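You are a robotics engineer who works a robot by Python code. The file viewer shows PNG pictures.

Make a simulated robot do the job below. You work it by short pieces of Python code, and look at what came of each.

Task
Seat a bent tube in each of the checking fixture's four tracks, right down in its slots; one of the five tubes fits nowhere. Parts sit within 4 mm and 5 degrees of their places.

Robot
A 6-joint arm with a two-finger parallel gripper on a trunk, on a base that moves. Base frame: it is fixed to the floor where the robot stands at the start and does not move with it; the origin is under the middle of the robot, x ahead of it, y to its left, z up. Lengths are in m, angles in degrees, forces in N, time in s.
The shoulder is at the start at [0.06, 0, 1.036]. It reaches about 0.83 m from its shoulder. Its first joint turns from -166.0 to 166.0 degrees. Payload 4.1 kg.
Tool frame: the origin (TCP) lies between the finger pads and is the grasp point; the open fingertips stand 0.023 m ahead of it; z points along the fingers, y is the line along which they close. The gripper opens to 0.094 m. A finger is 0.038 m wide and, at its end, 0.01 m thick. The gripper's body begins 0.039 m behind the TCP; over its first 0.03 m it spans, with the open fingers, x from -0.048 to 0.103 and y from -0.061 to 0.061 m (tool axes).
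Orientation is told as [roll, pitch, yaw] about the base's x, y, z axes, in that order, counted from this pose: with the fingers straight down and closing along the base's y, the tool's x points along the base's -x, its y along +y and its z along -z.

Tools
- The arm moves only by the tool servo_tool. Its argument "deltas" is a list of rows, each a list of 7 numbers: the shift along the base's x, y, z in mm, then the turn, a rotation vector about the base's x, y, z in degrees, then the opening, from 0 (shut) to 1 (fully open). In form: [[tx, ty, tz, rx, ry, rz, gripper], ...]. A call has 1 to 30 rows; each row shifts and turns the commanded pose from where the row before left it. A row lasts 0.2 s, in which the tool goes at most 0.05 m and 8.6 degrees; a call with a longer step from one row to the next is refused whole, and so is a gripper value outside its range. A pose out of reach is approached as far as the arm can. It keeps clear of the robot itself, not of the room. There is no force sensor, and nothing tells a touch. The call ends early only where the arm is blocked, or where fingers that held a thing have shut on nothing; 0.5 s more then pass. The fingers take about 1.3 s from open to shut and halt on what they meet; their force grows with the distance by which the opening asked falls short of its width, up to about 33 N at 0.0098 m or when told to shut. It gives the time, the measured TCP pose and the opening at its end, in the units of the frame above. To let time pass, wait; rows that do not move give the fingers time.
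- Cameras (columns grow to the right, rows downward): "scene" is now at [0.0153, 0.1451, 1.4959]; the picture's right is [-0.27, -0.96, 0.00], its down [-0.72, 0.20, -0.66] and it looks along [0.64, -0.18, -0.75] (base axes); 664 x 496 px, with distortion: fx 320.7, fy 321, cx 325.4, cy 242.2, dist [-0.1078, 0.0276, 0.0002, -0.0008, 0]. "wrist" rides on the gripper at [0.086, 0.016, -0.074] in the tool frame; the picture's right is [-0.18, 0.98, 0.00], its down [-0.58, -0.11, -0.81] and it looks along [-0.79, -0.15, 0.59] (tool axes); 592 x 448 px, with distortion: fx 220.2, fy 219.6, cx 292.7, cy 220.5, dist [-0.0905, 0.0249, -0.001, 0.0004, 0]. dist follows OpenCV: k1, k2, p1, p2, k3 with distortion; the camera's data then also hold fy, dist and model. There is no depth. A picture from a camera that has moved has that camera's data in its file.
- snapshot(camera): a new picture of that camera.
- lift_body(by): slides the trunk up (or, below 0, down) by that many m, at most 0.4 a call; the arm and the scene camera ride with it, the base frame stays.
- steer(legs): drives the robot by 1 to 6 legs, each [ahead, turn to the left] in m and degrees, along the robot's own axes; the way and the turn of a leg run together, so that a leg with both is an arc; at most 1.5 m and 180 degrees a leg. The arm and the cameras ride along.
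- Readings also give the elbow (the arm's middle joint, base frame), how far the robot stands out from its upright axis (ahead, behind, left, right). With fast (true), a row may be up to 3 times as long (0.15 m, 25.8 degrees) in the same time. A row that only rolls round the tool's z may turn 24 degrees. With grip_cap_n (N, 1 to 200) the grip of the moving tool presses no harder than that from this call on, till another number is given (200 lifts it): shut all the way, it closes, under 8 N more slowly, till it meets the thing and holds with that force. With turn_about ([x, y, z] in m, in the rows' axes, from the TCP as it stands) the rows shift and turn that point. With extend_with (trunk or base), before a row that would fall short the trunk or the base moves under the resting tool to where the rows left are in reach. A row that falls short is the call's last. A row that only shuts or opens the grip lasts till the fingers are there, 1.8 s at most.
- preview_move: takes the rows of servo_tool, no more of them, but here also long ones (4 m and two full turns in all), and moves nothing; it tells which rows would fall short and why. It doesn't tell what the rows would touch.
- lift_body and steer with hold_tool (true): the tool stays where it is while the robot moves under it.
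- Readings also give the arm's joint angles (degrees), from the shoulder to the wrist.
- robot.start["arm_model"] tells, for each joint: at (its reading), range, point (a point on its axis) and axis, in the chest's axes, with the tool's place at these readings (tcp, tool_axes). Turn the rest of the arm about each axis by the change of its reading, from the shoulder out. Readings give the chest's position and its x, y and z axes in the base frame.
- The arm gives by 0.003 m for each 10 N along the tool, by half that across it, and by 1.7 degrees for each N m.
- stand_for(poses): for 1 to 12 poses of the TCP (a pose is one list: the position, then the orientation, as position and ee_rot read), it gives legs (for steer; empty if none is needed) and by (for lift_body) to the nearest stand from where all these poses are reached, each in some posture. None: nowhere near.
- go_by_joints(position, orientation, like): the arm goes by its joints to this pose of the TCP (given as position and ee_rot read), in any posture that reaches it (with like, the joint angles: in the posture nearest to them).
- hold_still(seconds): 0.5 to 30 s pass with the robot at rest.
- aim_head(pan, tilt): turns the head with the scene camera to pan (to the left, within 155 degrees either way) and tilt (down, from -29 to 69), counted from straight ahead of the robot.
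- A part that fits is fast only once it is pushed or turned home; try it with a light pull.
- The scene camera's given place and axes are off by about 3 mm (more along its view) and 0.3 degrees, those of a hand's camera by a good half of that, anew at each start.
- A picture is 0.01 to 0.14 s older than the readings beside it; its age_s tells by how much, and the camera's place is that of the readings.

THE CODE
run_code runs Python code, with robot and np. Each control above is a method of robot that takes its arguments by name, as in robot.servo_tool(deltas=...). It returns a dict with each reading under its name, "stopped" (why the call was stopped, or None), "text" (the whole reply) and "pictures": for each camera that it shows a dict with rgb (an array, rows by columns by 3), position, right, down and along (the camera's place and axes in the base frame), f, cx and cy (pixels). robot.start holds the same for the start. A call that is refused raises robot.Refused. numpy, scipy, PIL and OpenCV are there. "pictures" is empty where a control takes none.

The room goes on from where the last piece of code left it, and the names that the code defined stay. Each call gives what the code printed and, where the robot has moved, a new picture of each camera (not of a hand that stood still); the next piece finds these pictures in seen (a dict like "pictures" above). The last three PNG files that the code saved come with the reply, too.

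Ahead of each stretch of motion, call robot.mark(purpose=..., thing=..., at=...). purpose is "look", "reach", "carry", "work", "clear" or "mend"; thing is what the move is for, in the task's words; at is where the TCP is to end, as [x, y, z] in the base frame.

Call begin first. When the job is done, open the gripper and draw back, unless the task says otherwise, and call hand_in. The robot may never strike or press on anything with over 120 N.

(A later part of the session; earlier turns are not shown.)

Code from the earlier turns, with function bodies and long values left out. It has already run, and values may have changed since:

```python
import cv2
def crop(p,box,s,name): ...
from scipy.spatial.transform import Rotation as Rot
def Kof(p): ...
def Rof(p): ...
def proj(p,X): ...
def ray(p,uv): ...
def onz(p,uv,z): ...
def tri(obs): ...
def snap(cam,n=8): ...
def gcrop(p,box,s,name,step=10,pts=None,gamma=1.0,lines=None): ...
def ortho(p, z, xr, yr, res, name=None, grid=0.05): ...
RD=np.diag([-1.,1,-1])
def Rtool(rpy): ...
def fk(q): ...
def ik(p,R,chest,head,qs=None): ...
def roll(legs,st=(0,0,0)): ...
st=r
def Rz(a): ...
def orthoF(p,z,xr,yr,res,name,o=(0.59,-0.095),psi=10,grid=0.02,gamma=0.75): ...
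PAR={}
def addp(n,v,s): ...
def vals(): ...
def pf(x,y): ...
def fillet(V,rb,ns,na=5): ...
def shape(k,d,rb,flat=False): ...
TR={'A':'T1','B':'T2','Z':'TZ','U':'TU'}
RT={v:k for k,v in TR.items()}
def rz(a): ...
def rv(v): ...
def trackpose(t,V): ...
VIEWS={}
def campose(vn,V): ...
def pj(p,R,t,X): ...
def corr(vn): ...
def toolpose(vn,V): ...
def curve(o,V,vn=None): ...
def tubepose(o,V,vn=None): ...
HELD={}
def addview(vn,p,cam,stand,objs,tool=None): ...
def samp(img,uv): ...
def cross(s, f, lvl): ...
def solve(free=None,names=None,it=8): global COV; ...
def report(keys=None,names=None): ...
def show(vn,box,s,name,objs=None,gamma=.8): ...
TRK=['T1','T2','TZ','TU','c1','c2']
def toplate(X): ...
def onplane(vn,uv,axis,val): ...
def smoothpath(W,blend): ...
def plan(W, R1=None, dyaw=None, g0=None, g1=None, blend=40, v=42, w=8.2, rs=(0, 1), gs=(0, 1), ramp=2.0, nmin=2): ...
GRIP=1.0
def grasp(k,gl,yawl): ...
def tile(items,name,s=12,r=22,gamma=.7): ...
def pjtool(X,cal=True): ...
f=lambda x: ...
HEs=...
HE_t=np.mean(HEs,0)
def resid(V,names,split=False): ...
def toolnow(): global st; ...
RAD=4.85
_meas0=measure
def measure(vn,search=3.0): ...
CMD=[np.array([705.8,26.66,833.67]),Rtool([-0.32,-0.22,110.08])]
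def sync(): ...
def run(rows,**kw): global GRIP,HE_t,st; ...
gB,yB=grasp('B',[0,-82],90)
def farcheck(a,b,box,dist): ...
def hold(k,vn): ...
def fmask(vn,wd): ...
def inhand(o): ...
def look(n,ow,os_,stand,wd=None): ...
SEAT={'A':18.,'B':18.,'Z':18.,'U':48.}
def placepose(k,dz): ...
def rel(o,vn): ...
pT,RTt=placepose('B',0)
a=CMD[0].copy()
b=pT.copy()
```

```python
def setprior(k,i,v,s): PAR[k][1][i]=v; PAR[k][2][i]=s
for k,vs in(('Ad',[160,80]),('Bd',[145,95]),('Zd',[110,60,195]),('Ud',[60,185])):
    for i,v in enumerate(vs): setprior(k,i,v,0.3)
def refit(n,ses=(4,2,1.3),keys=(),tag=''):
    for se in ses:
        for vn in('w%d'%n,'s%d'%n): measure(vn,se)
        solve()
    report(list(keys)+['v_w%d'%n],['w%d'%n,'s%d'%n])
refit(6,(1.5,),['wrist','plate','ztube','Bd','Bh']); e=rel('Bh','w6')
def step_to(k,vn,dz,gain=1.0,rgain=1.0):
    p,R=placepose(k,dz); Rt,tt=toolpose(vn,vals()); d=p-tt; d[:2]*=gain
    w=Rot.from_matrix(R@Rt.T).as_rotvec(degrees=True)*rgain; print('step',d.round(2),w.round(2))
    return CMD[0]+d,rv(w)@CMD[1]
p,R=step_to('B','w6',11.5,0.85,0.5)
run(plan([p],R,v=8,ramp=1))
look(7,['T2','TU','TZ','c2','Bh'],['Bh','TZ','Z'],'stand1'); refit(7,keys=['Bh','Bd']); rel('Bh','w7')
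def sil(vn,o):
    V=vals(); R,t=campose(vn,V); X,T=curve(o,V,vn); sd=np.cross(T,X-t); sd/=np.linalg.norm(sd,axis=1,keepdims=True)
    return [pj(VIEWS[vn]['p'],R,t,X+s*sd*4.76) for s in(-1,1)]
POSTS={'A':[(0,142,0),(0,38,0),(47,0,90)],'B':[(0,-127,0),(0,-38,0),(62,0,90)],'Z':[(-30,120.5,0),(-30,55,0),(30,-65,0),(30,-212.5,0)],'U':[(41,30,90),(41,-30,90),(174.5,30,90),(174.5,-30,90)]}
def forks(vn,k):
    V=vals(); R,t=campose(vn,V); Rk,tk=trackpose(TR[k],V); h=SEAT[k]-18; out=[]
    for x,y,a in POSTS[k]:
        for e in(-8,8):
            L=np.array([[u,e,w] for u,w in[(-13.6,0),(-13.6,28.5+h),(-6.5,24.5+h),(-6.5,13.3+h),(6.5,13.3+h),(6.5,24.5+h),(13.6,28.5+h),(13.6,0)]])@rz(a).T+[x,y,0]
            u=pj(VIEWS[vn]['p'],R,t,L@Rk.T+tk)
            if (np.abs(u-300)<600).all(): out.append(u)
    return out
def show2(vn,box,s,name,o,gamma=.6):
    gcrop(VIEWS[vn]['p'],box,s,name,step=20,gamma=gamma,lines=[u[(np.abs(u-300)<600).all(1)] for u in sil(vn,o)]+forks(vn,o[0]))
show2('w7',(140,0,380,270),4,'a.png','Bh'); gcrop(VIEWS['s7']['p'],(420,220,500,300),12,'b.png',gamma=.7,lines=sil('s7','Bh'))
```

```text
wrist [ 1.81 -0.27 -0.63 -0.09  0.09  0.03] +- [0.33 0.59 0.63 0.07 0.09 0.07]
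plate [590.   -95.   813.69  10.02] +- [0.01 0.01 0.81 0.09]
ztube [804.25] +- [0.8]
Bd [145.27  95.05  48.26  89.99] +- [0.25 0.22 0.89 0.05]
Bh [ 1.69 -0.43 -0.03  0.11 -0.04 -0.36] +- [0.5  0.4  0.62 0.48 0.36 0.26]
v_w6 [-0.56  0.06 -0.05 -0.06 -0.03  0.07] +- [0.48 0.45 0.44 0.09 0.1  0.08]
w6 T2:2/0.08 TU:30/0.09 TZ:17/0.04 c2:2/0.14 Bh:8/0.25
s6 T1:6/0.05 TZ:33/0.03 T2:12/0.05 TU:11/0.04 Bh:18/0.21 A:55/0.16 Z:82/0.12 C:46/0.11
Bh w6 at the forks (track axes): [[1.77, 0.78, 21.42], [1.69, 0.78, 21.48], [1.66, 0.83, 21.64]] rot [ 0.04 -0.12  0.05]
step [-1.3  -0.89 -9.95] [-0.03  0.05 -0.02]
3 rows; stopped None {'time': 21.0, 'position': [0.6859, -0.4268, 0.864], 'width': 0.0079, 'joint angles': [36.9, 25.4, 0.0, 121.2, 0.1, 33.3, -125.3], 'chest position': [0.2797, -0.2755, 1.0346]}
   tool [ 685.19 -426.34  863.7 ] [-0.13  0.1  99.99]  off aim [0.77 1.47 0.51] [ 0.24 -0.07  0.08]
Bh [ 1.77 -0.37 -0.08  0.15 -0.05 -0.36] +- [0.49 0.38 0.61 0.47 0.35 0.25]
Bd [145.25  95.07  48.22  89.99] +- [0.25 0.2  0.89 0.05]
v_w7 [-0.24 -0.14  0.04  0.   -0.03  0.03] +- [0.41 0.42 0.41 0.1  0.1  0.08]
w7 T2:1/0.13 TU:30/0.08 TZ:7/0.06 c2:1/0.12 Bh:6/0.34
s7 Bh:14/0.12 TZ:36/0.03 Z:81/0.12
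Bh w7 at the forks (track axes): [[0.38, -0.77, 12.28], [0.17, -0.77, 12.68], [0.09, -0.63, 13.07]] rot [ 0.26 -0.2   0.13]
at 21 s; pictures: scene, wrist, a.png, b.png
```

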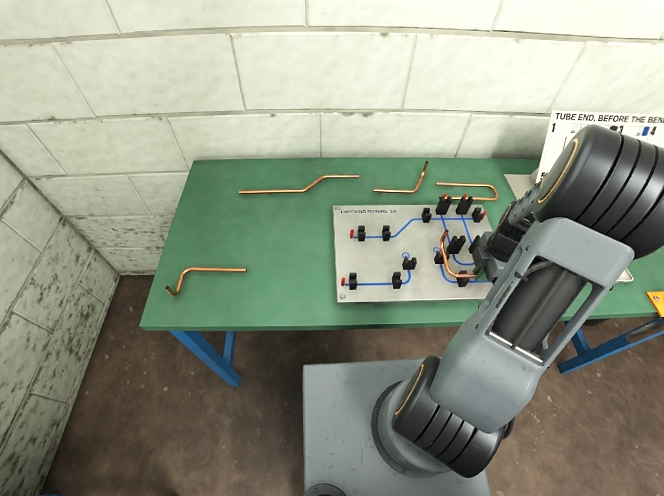

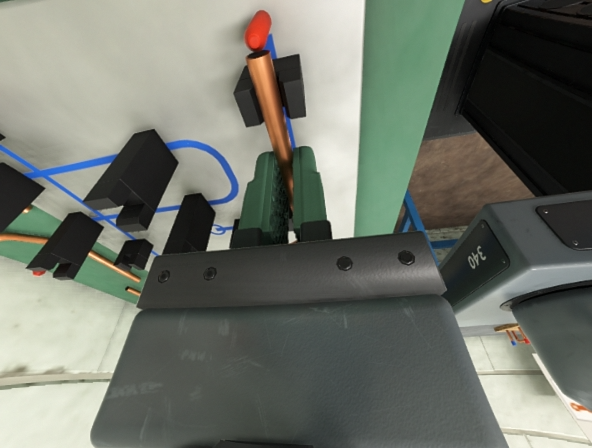

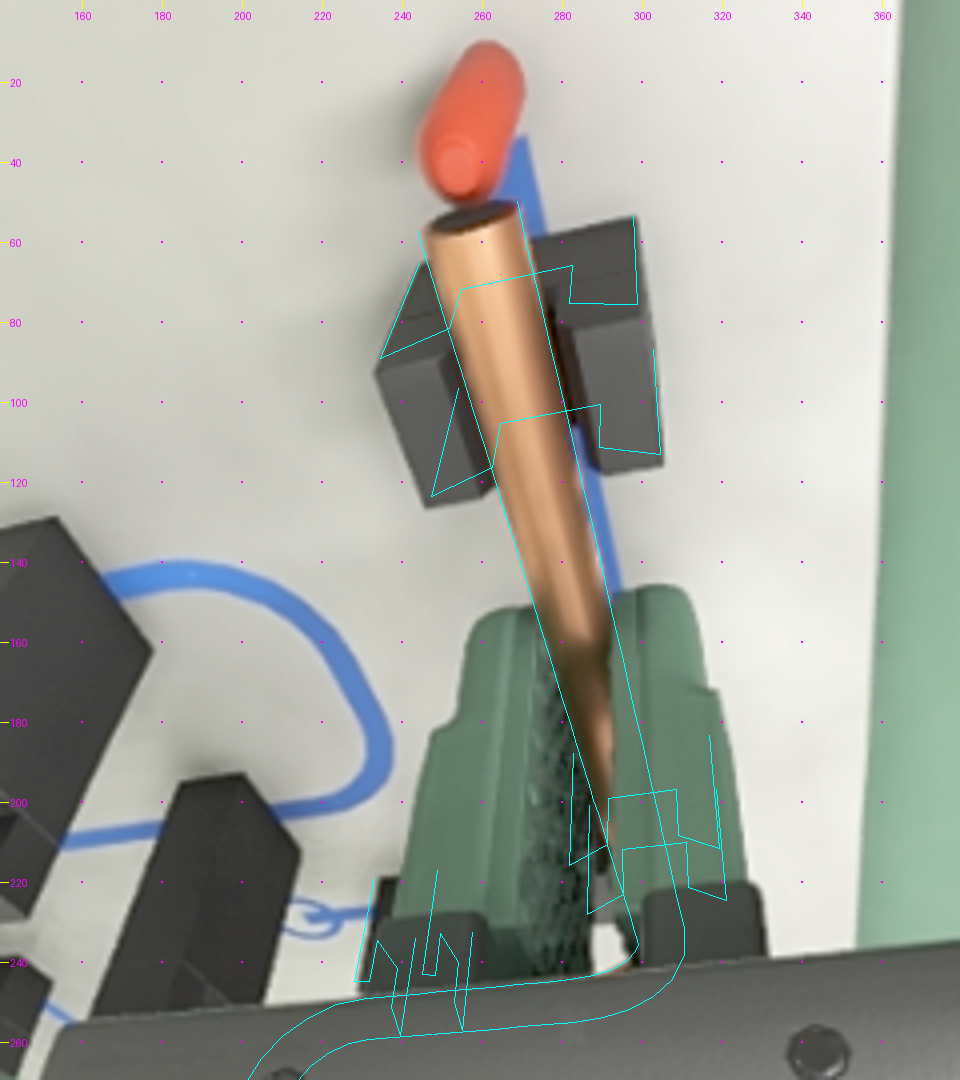

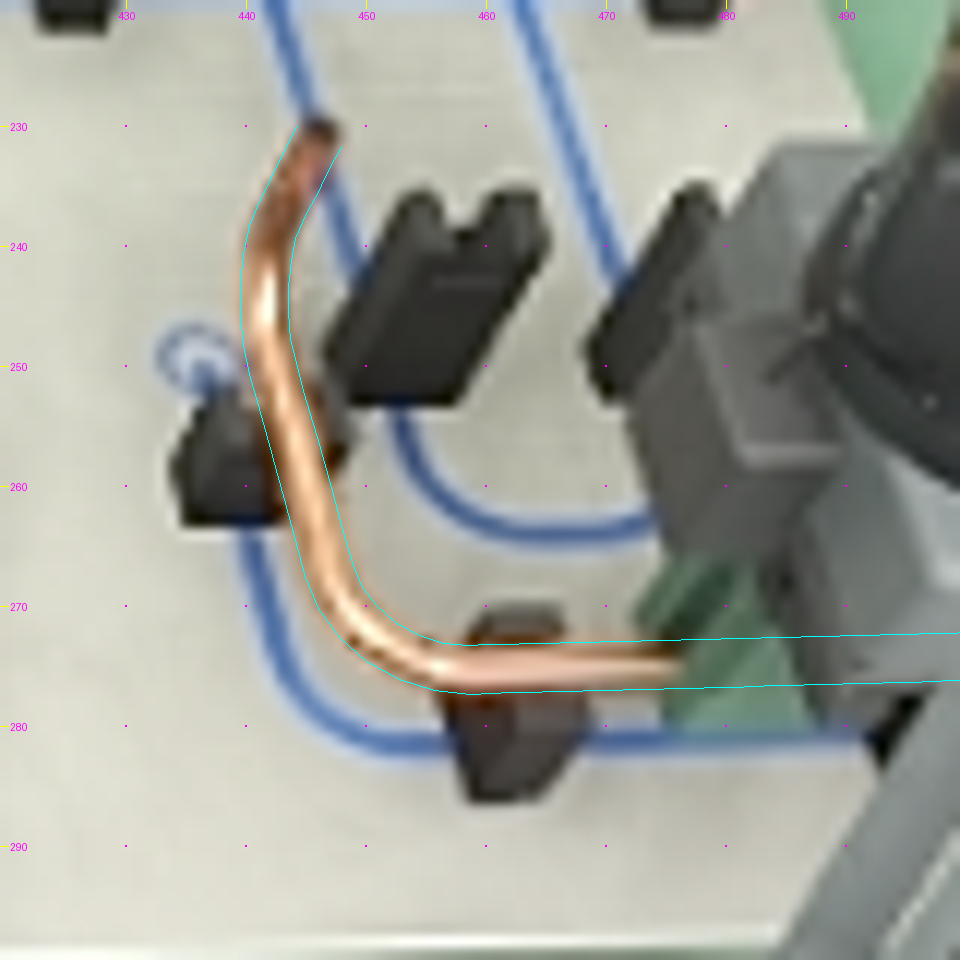

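```python
gcrop(VIEWS['w6']['p'],(80,110,230,260),7,'a.png',gamma=.5,lines=forks('w6','U'))
```

```text
at 21 s; pictures: a.png
```

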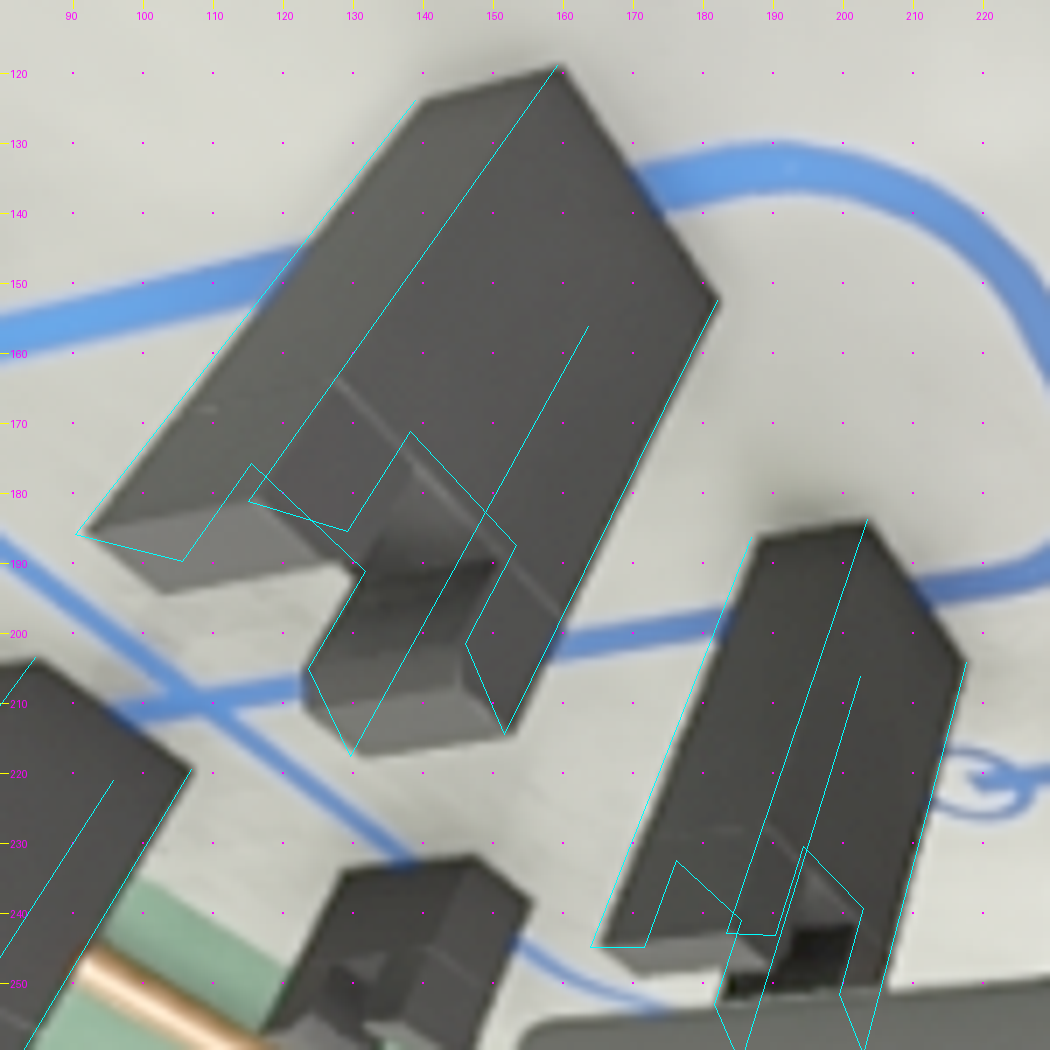

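```python
b=onplane('w6',[(159.8,118.7),(182.2,152.8)],2,0); print(b.round(1),PAR['TU'][0])
print(onplane('w6',[(128,163.5),(150.3,189.3),(159,197.5),(116.3,180.5),(145,206.6),(152.5,214.7),(127.5,190.5)],0,b[:,0].mean()).round(1))
b=onplane('w7',[(298.5,53.3)],2,0); print(b.round(1),PAR['T2'][0])
print(onplane('w7',[(299.5,78.5),(282,82.3),(233,92.5),(249.5,89),(298.8,64.5),(282,68)],1,b[0,1]).round(1))
gcrop(VIEWS['w7']['p'],(220,40,320,135),10,'a.png',gamma=.45,step=5)
```

```text
[[ 118.4 -374.7    0. ]
 [ 118.9 -347.1    0. ]] [  85.88700332 -331.06662271   59.70689092  184.92469588]
[[ 118.6 -374.5   45. ]
 [ 118.6 -355.9   46.2]
 [ 118.6 -348.1   45.8]
 [ 118.6 -374.5   58. ]
 [ 118.6 -353.8   57.8]
 [ 118.6 -347.1   58.4]
 [ 118.6 -367.1   57.8]]
[[  22.3 -395.9    0. ]] [  36.16401934 -260.89602459  145.24692707   95.11256431]
[[  22.4 -395.9   31.6]
 [  29.3 -395.9   31.9]
 [  49.9 -395.9   31.6]
 [  42.8 -395.9   31.8]
 [  22.4 -395.9   15.7]
 [  29.9 -395.9   15.7]]
at 21 s; pictures: a.png
```

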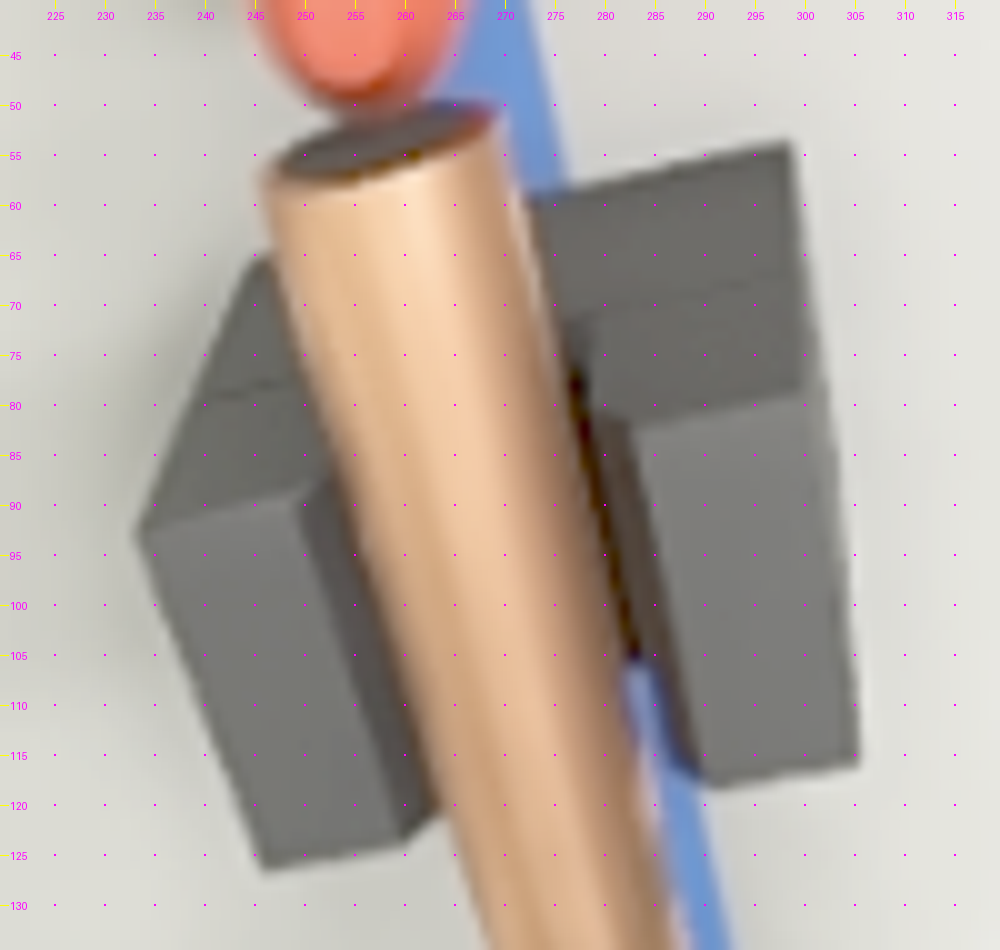

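```python
q=onplane('w7',[(296,67.8),(279,71),(241,79.6),(278.5,80.8),(253,86.5)],1,b[0,1]); print(q.round(1))
fl=q[:3,2].mean(); assert 18<fl<20.5
SEAT={'A':24.,'B':24.,'Z':24.,'U':50.}
def forks(vn,k):
    V=vals(); R,t=campose(vn,V); Rk,tk=trackpose(TR[k],V); h=SEAT[k]; out=[]
    for x,y,a in POSTS[k]:
        for e in(-8,8):
            L=np.array([[u,e,w] for u,w in[(-13.7,0),(-13.7,7.8+h),(-6.8,7.8+h),(-5.3,5+h),(-5.3,-4.76+h),(5.3,-4.76+h),(5.3,5+h),(6.8,7.8+h),(13.7,7.8+h),(13.7,0)]])@rz(a).T+[x,y,0]
            u=pj(VIEWS[vn]['p'],R,t,L@Rk.T+tk)
            if (np.abs(u-300)<600).all(): out.append(u)
    return out
p,R=step_to('B','w7',-0.8,0.8,0.6)
robot.mark(purpose="work",thing="press the L-shaped tube down into its slots",at=list(p/1000))
run(plan([p],R,v=3,ramp=1))
look(8,['T2','TU','TZ','c2','Bh'],['Bh','TZ','Z'],'stand1'); refit(8,keys=['Bh','plate']); rel('Bh','w8')
show2('w8',(200,10,340,170),7,'a.png','Bh'); gcrop(VIEWS['s8']['p'],(420,220,500,300),12,'b.png',gamma=.7,lines=sil('s8','Bh'))
```

```text
[[  23.7 -395.9   19.1]
 [  31.1 -395.9   18.7]
 [  48.5 -395.9   19. ]
 [  30.9 -395.9   29.6]
 [  41.5 -395.9   30. ]]
step [-0.28  0.65 -7.29] [-0.17  0.09 -0.08]
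4 rows; stopped None {'time': 22.0, 'position': [0.6858, -0.4261, 0.8585], 'width': 0.0079, 'joint angles': [36.9, 26.3, 0.0, 121.2, 0.2, 32.4, -125.4], 'chest position': [0.2796, -0.2752, 1.0345]}
   tool [ 685.7  -426.35  858.56] [ -0.23   0.07 100.01]  off aim [1.55 0.81 2.67] [ 0.46 -0.25  0.17]
Bh [ 1.83 -0.31 -0.17  0.25 -0.05 -0.34] +- [0.47 0.37 0.6  0.47 0.35 0.23]
plate [590.   -95.   813.71  10.01] +- [0.01 0.01 0.74 0.08]
v_w8 [ 0.07 -0.3   0.04  0.02  0.09  0.05] +- [0.38 0.39 0.41 0.1  0.1  0.08]
w8 T2:1/0.14 TU:27/0.08 TZ:7/0.06 c2:2/0.07 Bh:7/0.31
s8 Bh:11/0.75 TZ:37/0.04 Z:82/0.12
Bh w8 at the forks (track axes): [[0.23, -0.96, 1.08], [-0.08, -0.96, 1.52], [-0.21, -0.75, 2.03]] rot [ 0.28 -0.3   0.2 ]
at 22 s; pictures: scene, wrist, a.png, b.png
```

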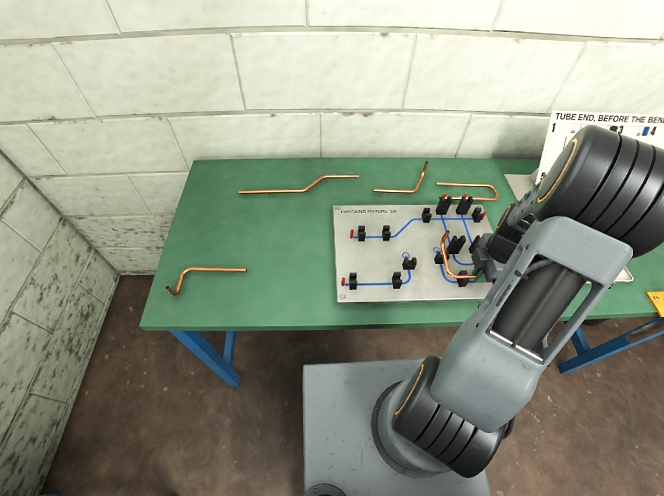

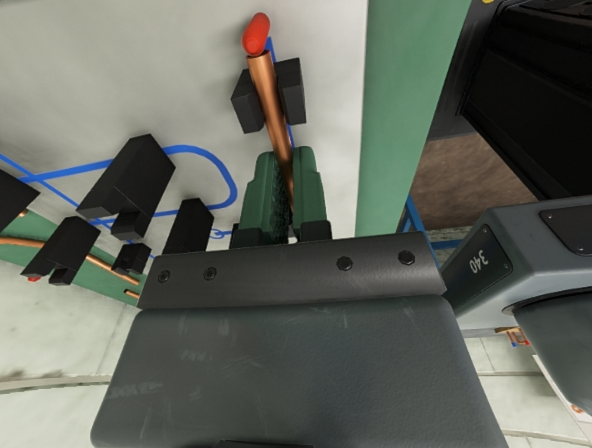

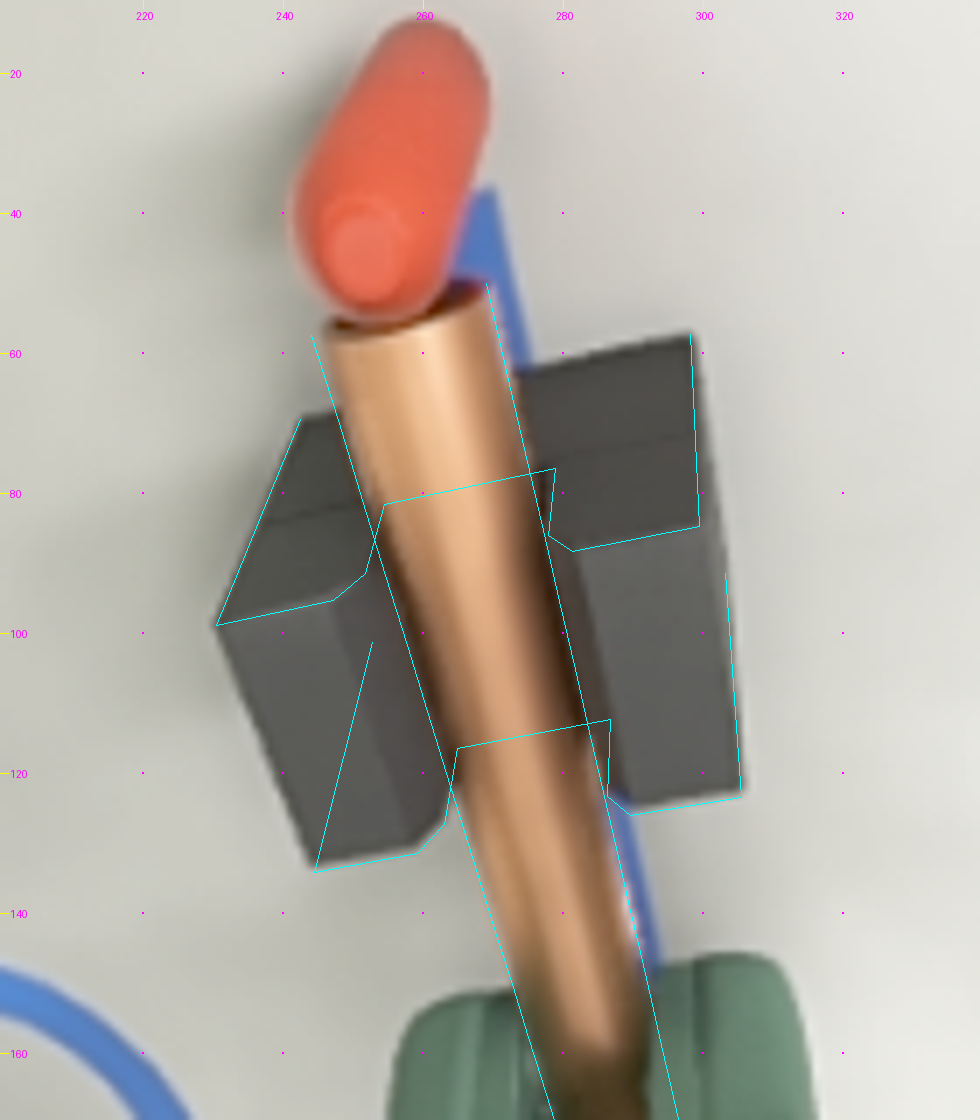

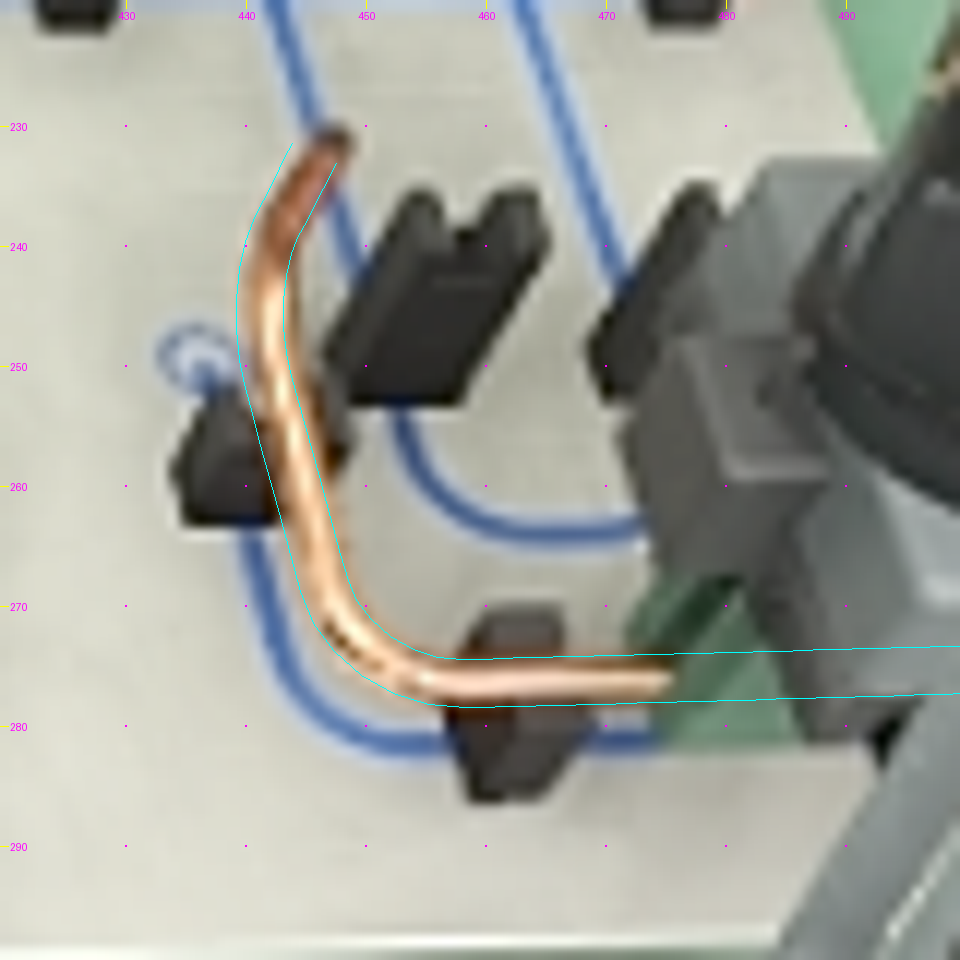

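```python
VIEWS['s8']['objs']=['TZ','Z']; VIEWS['s8']['M'].pop('Bh',None)
d=rz(10)@[0,1.1,0]
run([[d[0]/2,d[1]/2,0,0,0,0,0],[d[0]/2,d[1]/2,0,0,0,0,0]])
look(9,['T2','TU','TZ','c2','Bh'],['TZ','Z'],'stand1'); refit(9,(2,),keys=['Bh']); rel('Bh','w9')
gcrop(VIEWS['s9']['p'],(420,220,500,300),10,'a.png',gamma=.7,lines=sil('s9','Bh'))
robot.mark(purpose="clear",thing="L-shaped tube in the front right track",at=list(CMD[0]/1000))
run([[0,0,0,0,0,0,0.33]])
addp('Bs',[0,0,24,0,0,0],[1,1,2,1,1,.5])
look(10,['T2','TU','TZ','c2','Bs'],['TZ','Z','Bs'],'stand1')
gcrop(VIEWS['s10']['p'],(420,220,500,300),10,'b.png',gamma=.7,lines=sil('s10','Bs'))
refit(10,(3,1.5),keys=['Bs']); rel('Bs','w10')
show2('w10',(200,10,360,260),4,'c.png','Bs')
```

```text
2 rows; stopped None {'time': 22.4, 'position': [0.6857, -0.426, 0.8583], 'width': 0.0079, 'joint angles': [36.9, 26.1, 0.0, 121.5, 0.0, 32.0, -125.2], 'chest position': [0.2799, -0.2754, 1.0345]}
   tool [ 685.45 -426.34  858.02] [ -0.32   0.33 100.04]  off aim [ 1.5  -0.26  2.12] [ 0.22 -0.38  0.2 ]
Bh [ 1.78 -0.35 -0.07  0.15 -0.04 -0.29] +- [0.47 0.36 0.6  0.47 0.35 0.22]
v_w9 [ 0.03 -0.05  0.13 -0.    0.01 -0.01] +- [0.35 0.38 0.4  0.1  0.1  0.07]
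w9 T2:1/0.12 TU:25/0.07 TZ:7/0.04 c2:2/0.06 Bh:7/0.31
s9 TZ:33/0.03 Z:81/0.13
Bh w9 at the forks (track axes): [[0.3, -0.69, 0.6], [0.07, -0.69, 0.63], [-0.02, -0.53, 1.07]] rot [ 0.03 -0.39  0.14]
1 rows; stopped None {'time': 23.2, 'position': [0.6856, -0.4236, 0.8564], 'width': 0.0311, 'joint angles': [36.6, 26.5, 0.0, 121.4, -0.6, 32.1, -124.4], 'chest position': [0.2802, -0.2755, 1.0344]}
   tool [ 684.26 -424.25  856.36] [  0.08   0.24 100.02]  off aim [0.31 1.83 0.46] [0.24 0.02 0.18]
Bs [-0.05 -0.26 22.62 -0.17 -0.02  0.09] +- [0.41 0.65 1.   0.91 0.95 0.25]
v_w10 [-0.76 -0.54 -0.1   0.1  -0.06  0.1 ] +- [0.37 0.38 0.4  0.1  0.1  0.07]
w10 T2:1/0.01 TU:18/0.08 TZ:7/0.03 Bs:15/0.31
s10 TZ:33/0.03 Z:82/0.12 Bs:9/0.16
Bs w10 at the forks (track axes): [[0.15, -0.26, -0.99], [0.01, -0.26, -1.26], [-0.05, -0.16, -1.36]] rot [-0.17 -0.02  0.09]
at 23 s; pictures: scene, wrist, a.png, b.png, c.png
```

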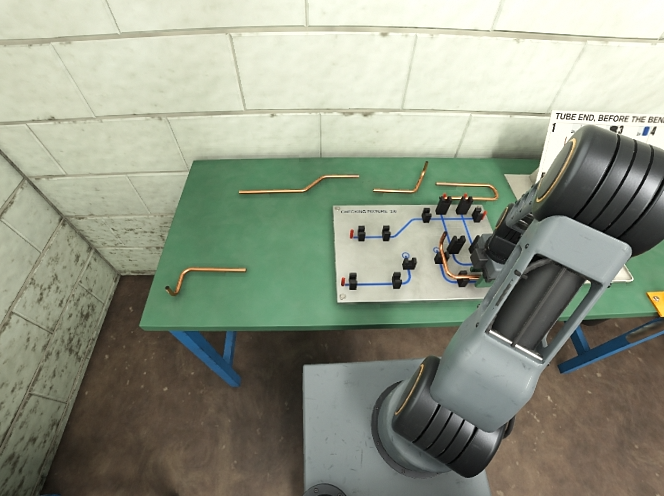

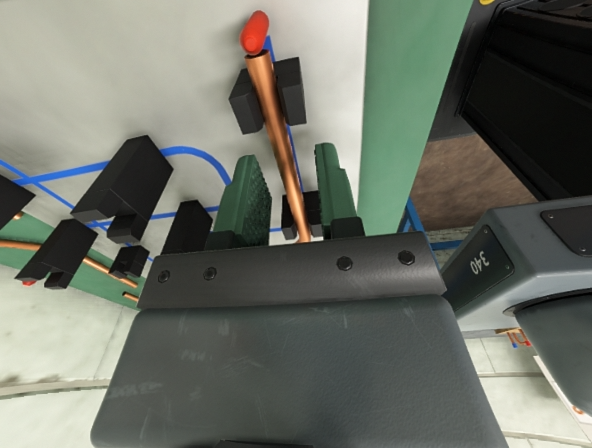

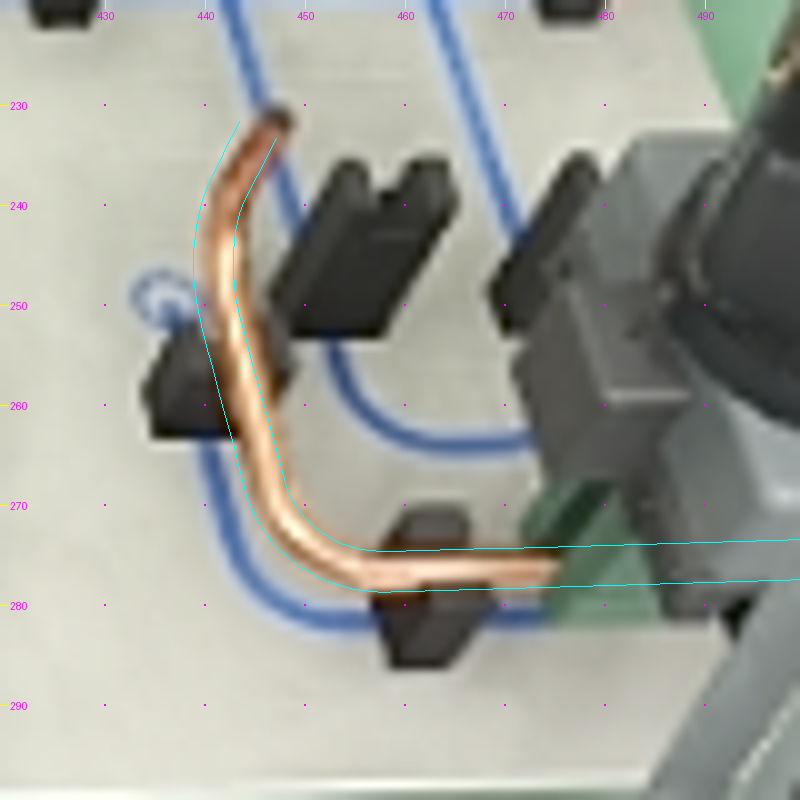

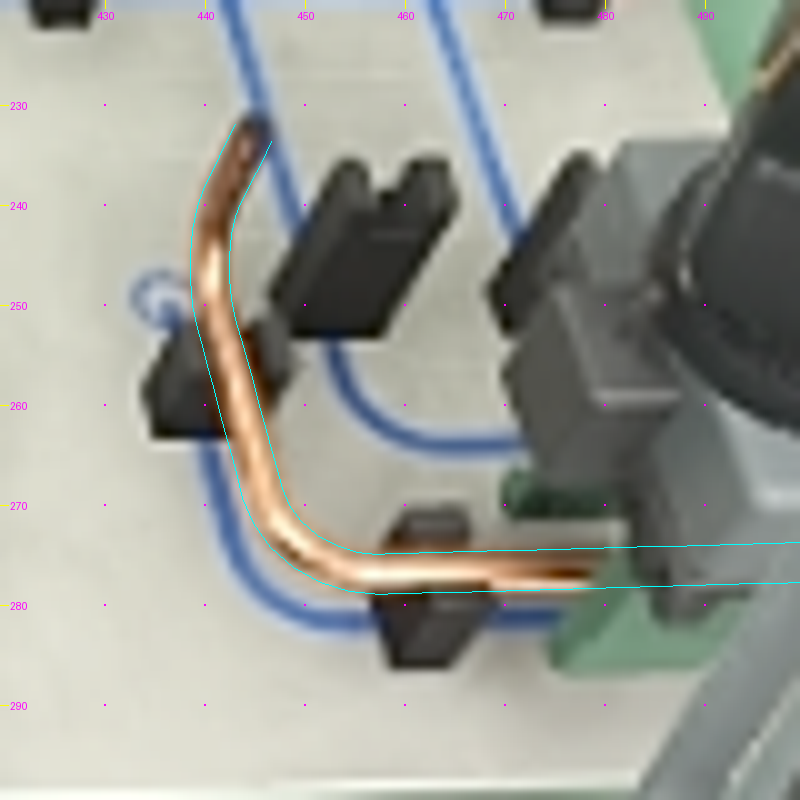

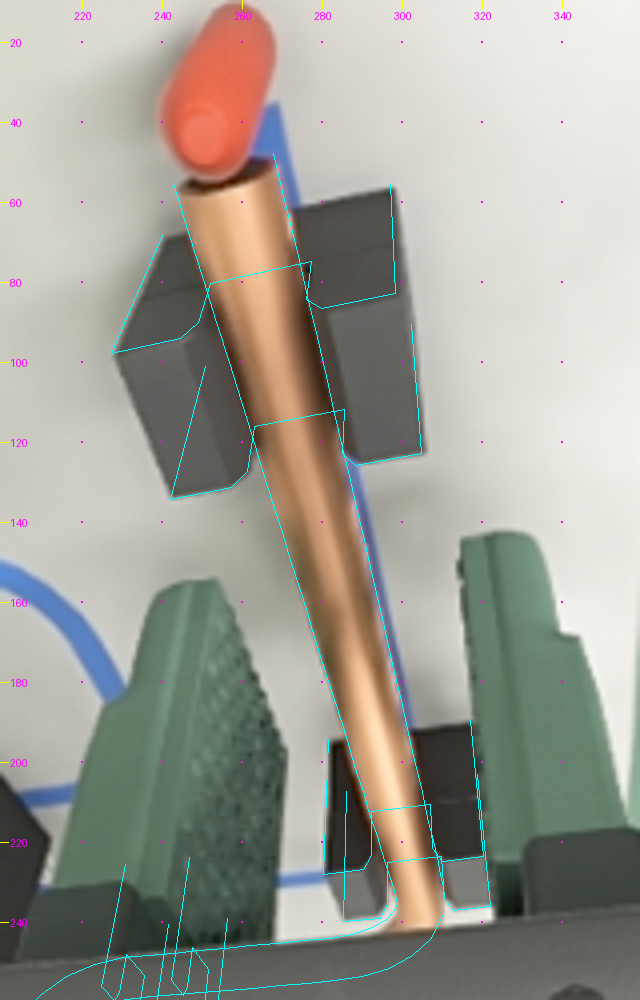

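```python
def drop(*ns):
    for vn in ns:
        VIEWS[vn]['objs']=[]; VIEWS[vn]['M']={}
_solve0=solve
def solve(it=6):
    names=[vn for vn,v in VIEWS.items() if v['M']]; need=set(names)|{VIEWS[vn]['tool'] for vn in names}
    _solve0([k for k in PAR if not k.startswith('v_') or k[2:] in need],names,it)
drop('w8','s8','w9','s9','s4','s1')
SEAT={'A':23.,'B':23.,'Z':23.,'U':50.}
gA,yA=grasp('A',[0,90],-90); print(gA,yA)
robot.mark(purpose="reach",thing="L-shaped tube for the front left track",at=list((gA+[0,0,19])/1000))
a=CMD[0].copy(); a[2]=915; b=gA.copy(); b[2]=905
rows=plan([a,b,gA+[0,0,36]],Rtool([0,0,yA]),g1=0.38,blend=36,v=45,rs=(.1,.9),gs=(.1,.5),ramp=2.5)
print(robot.preview_move(deltas=rows)['text'])
run(rows)
look(11,['A'],TRK+['Bs','A','Z','C','U'],'stand1'); refit(11,keys=['wrist','ztube','plate','A','Ad','Bs']); rel('Bs','s11')
show('w11',(100,0,500,280),3,'a.png'); gcrop(VIEWS['s11']['p'],(420,220,520,300),10,'b.png',gamma=.7,lines=sil('s11','Bs'))
```

```text
[625.48078011 212.99158072 804.51872009] 98.06518015910777
every row is in reach
19 rows; stopped None {'time': 27.4, 'position': [0.6253, 0.2137, 0.8391], 'width': 0.034, 'joint angles': [-47.3, 52.4, 0.0, 75.9, 0.1, 51.9, -39.1], 'chest position': [0.2802, -0.2754, 1.0344]}
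   tool [625.97 213.35 839.03] [ 0.19  0.11 98.04]  off aim [ 0.49  0.36 -1.49] [-0.13  0.17 -0.02]
wrist [ 1.73 -0.33 -0.78 -0.09  0.07  0.08] +- [0.32 0.58 0.61 0.07 0.08 0.06]
ztube [804.29] +- [0.77]
plate [590.   -95.   813.93   9.98] +- [0.01 0.01 0.75 0.07]
A [612.98 302.21 188.04] +- [0.68 0.65 0.15]
Ad [160.04  80.19  47.37  89.99] +- [0.26 0.21 0.87 0.05]
Bs [-0.06 -0.32 22.77 -0.23 -0.04  0.08] +- [0.41 0.58 0.98 0.89 0.94 0.24]
v_w11 [ 0.05  0.19 -0.17 -0.05  0.    0.02] +- [0.46 0.48 0.49 0.13 0.13 0.14]
w11 A:36/0.19
s11 T1:4/0.03 TZ:41/0.03 TU:33/0.03 Bs:8/0.09 A:39/0.20 Z:29/0.14 C:46/0.09 U:71/0.14
Bs s11 at the forks (track axes): [[0.12, -0.32, 0.28], [-0.01, -0.32, -0.08], [-0.06, -0.23, -0.18]] rot [-0.23 -0.04  0.08]
at 27 s; pictures: scene, wrist, a.png, b.png
```

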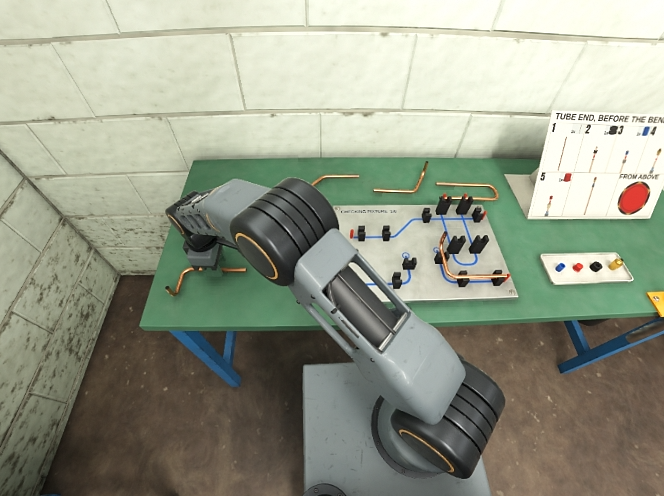

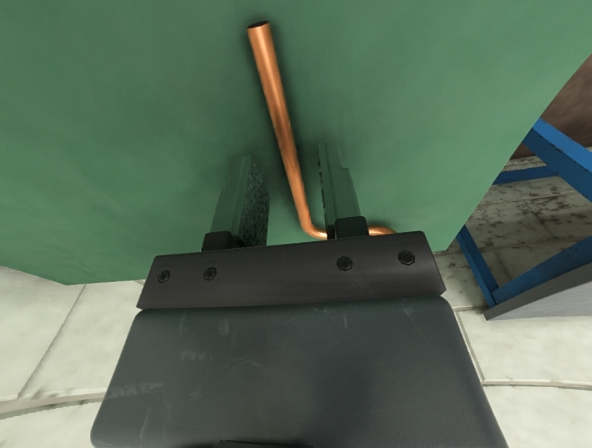

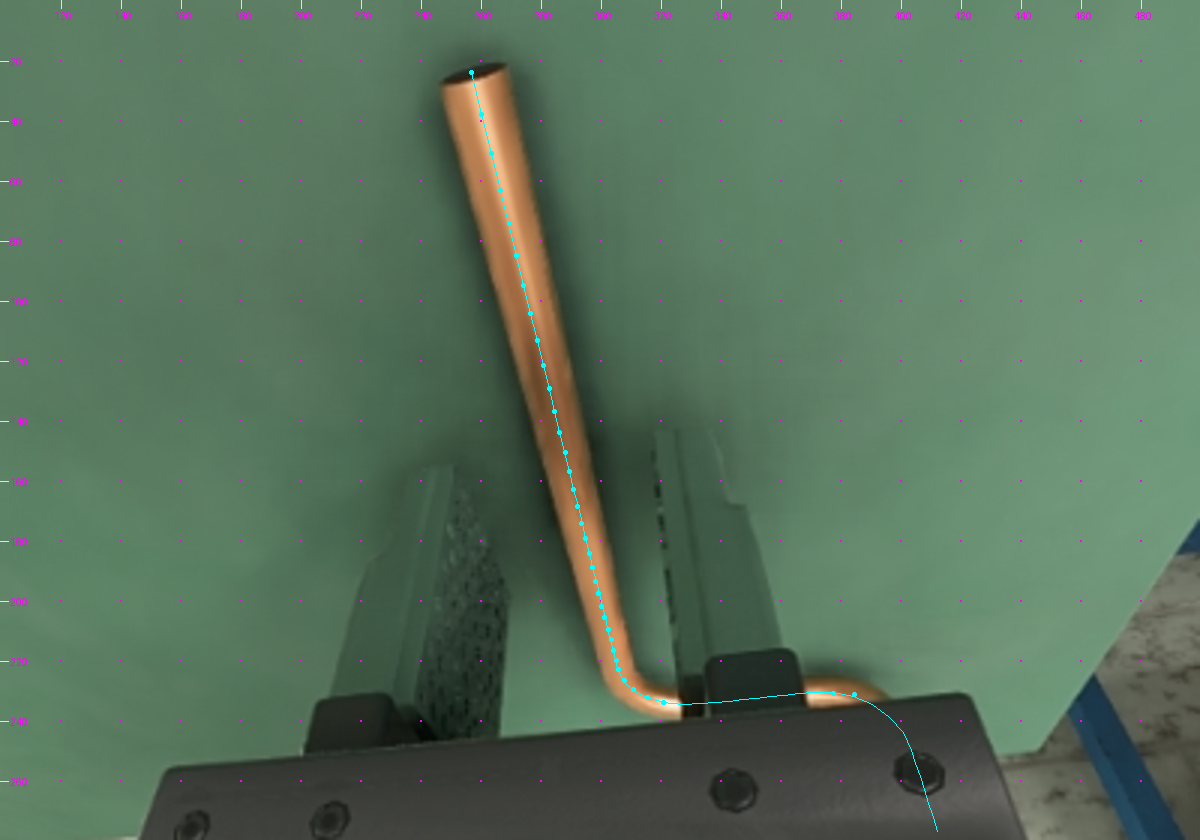

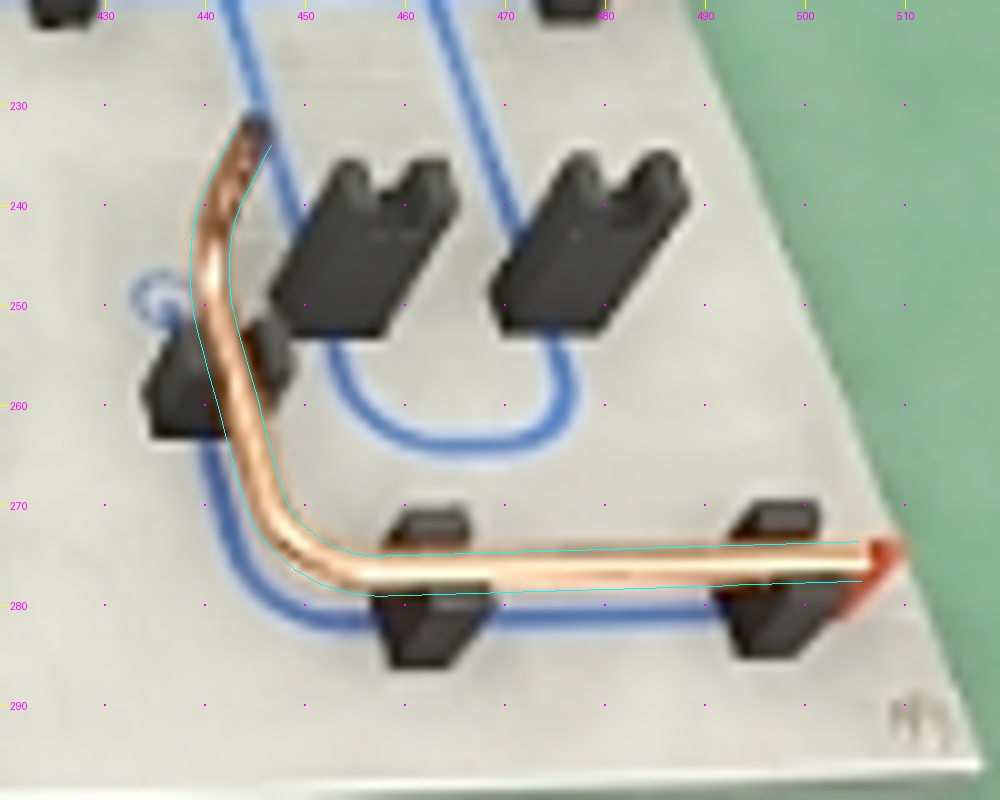

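```python
def step_grasp(k,gl,yl,vn,h=19.0,gain=.6):
    g,y=grasp(k,gl,yl); Rt,tt=toolpose(vn,vals()); off=tt-CMD[0]; w=Rot.from_matrix(Rt@CMD[1].T).as_rotvec(degrees=True)
    print('grasp',g.round(2),round(y,2),'off',off.round(2),w.round(2))
    return g+[0,0,h]-gain*off, rv(-gain*w)@Rtool([0,0,y])
p,R=step_grasp('A',[0,90],-90,'w11')
run(plan([p],R,v=9,ramp=1)+[[0,0,0,0,0,0,0.0]])
look(12,['Ah'],['Ah'],'stand1'); hold('A','w12'); refit(12,(4,1.5),keys=['Ah']); print(inhand('Ah'))
show('w12',(150,0,450,260),4,'a.png')
```

```text
grasp [625.57 213.09 804.29] 98.04 off [ 0.43  0.41 -1.16] [-0.08  0.18 -0.03]
4 rows; stopped None {'time': 29.3, 'position': [0.627, 0.2132, 0.8233], 'width': 0.0081, 'joint angles': [-47.4, 54.1, 0.0, 75.7, -0.4, 50.0, -38.7], 'chest position': [0.2801, -0.2754, 1.0344]}
   tool [626.68 213.44 824.21] [-0.27  0.1  98.11]  off aim [1.38 0.6  0.22] [-0.11 -0.17  0.05]
Ah [ 0.18 -1.18 -0.07 -0.13  0.04 -0.04] +- [0.48 0.41 0.68 0.45 0.36 0.3 ]
v_w12 [ 0.01  0.04  0.01 -0.   -0.01  0.02] +- [0.56 0.56 0.58 0.14 0.15 0.15]
w12 Ah:12/0.12
s12 Ah:37/0.16
(array([[-0.00045302,  0.99999946,  0.000933  ],
       [ 0.99997517,  0.00045957, -0.0070316 ],
       [-0.00703202,  0.00092979, -0.99997484]]), array([-89.66426779,   0.03779377,  19.75740366]))
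at 29 s; pictures: scene, wrist, a.png
```

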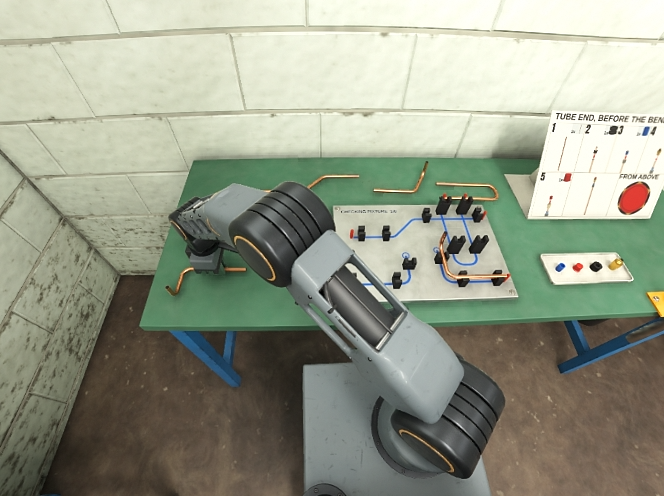

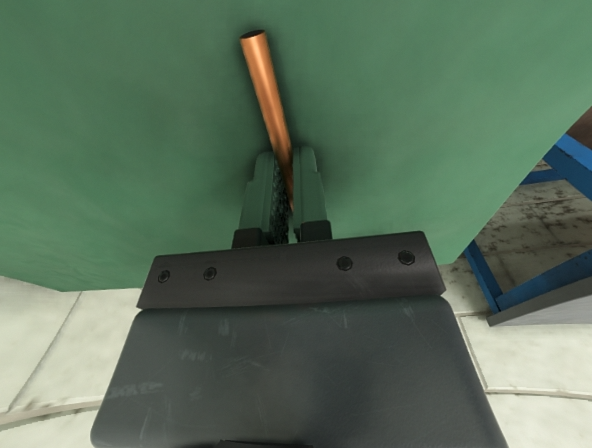

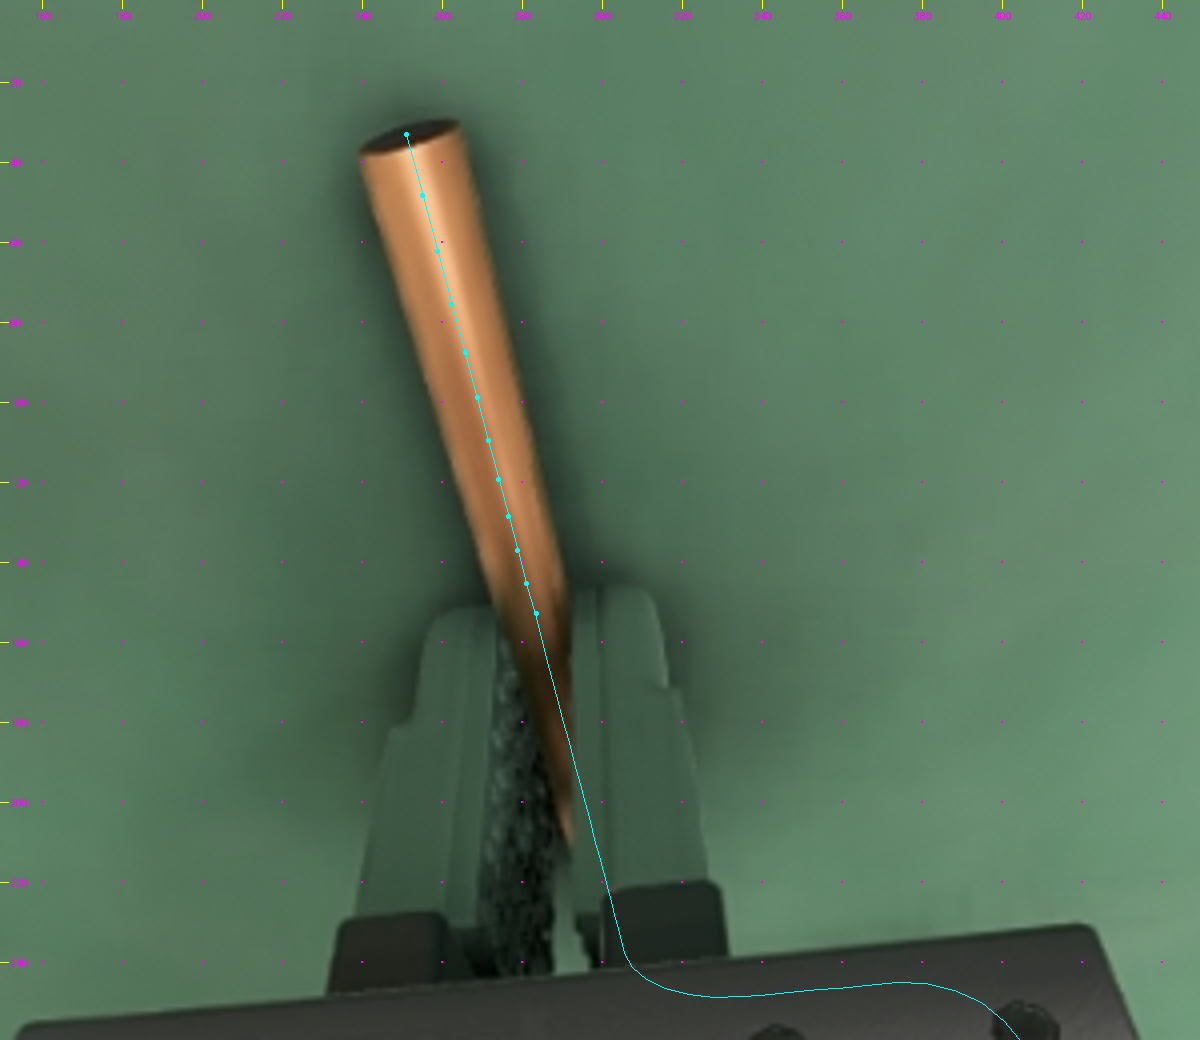

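```python
pT,RTt=placepose('A',0); print(pT)
robot.mark(purpose="carry",thing="L-shaped tube to the front left track",at=list(pT/1000))
a=CMD[0].copy(); a[2]=900; b=pT.copy(); b[2]=905
rows=plan([a,b,pT+[0,0,18]],RTt,dyaw=-180,blend=32,v=30,rs=(.05,.93),ramp=2.5)
print(len(rows),robot.preview_move(deltas=rows)['text'])
run(rows)
look(13,['T1','T2','TU','TZ','c1','Ah'],['T1','TZ','Ah','Z'],'stand1'); refit(13,keys=['wrist','plate','T1','Ah']); rel('Ah','w13')
show('w13',(150,0,592,270),3,'a.png'); gcrop(VIEWS['s13']['p'],(320,210,440,310),8,'b.png',gamma=.7,lines=sil('s13','Ah'))
show2('w13',(200,0,420,260),4,'c.png','Ah')
```

```text
[ 640.13178242 -173.47080456  856.65730387]
27 every row is in reach
27 rows; stopped None {'time': 35.2, 'position': [0.6415, -0.1738, 0.8747], 'width': 0.0081, 'joint angles': [-4.8, 15.6, 0.0, 134.8, 0.3, 30.0, 96.0], 'chest position': [0.2802, -0.2755, 1.0344]}
   tool [ 642.98 -173.76  874.82] [ -0.48   0.19 -79.71]  off aim [ 2.85 -0.29  0.16] [0.12 0.1  0.29]
wrist [ 1.34 -0.62 -0.78 -0.1   0.04  0.09] +- [0.27 0.49 0.5  0.06 0.07 0.06]
plate [590.   -95.   813.93   9.96] +- [0.01 0.01 0.66 0.07]
T1 [  36.24 -176.15  160.07   80.26] +- [0.36 0.37 0.29 0.19]
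Ah [ 0.45 -1.41 -0.09 -0.13  0.06 -0.05] +- [0.39 0.31 0.6  0.44 0.31 0.22]
v_w13 [-0.75 -0.71  0.15  0.04 -0.04  0.05] +- [0.48 0.46 0.51 0.11 0.1  0.09]
w13 T1:5/0.03 TZ:19/0.10 c1:9/0.14 Ah:10/0.32
s13 T1:3/0.03 Ah:24/0.14 Z:82/0.11
Ah w13 at the forks (track axes): [[1.03, 0.59, 17.53], [1.48, 0.59, 17.2], [1.65, 0.8, 17.03]] rot [0.19 0.05 0.25]
at 35 s; pictures: scene, wrist, a.png, b.png, c.png
```

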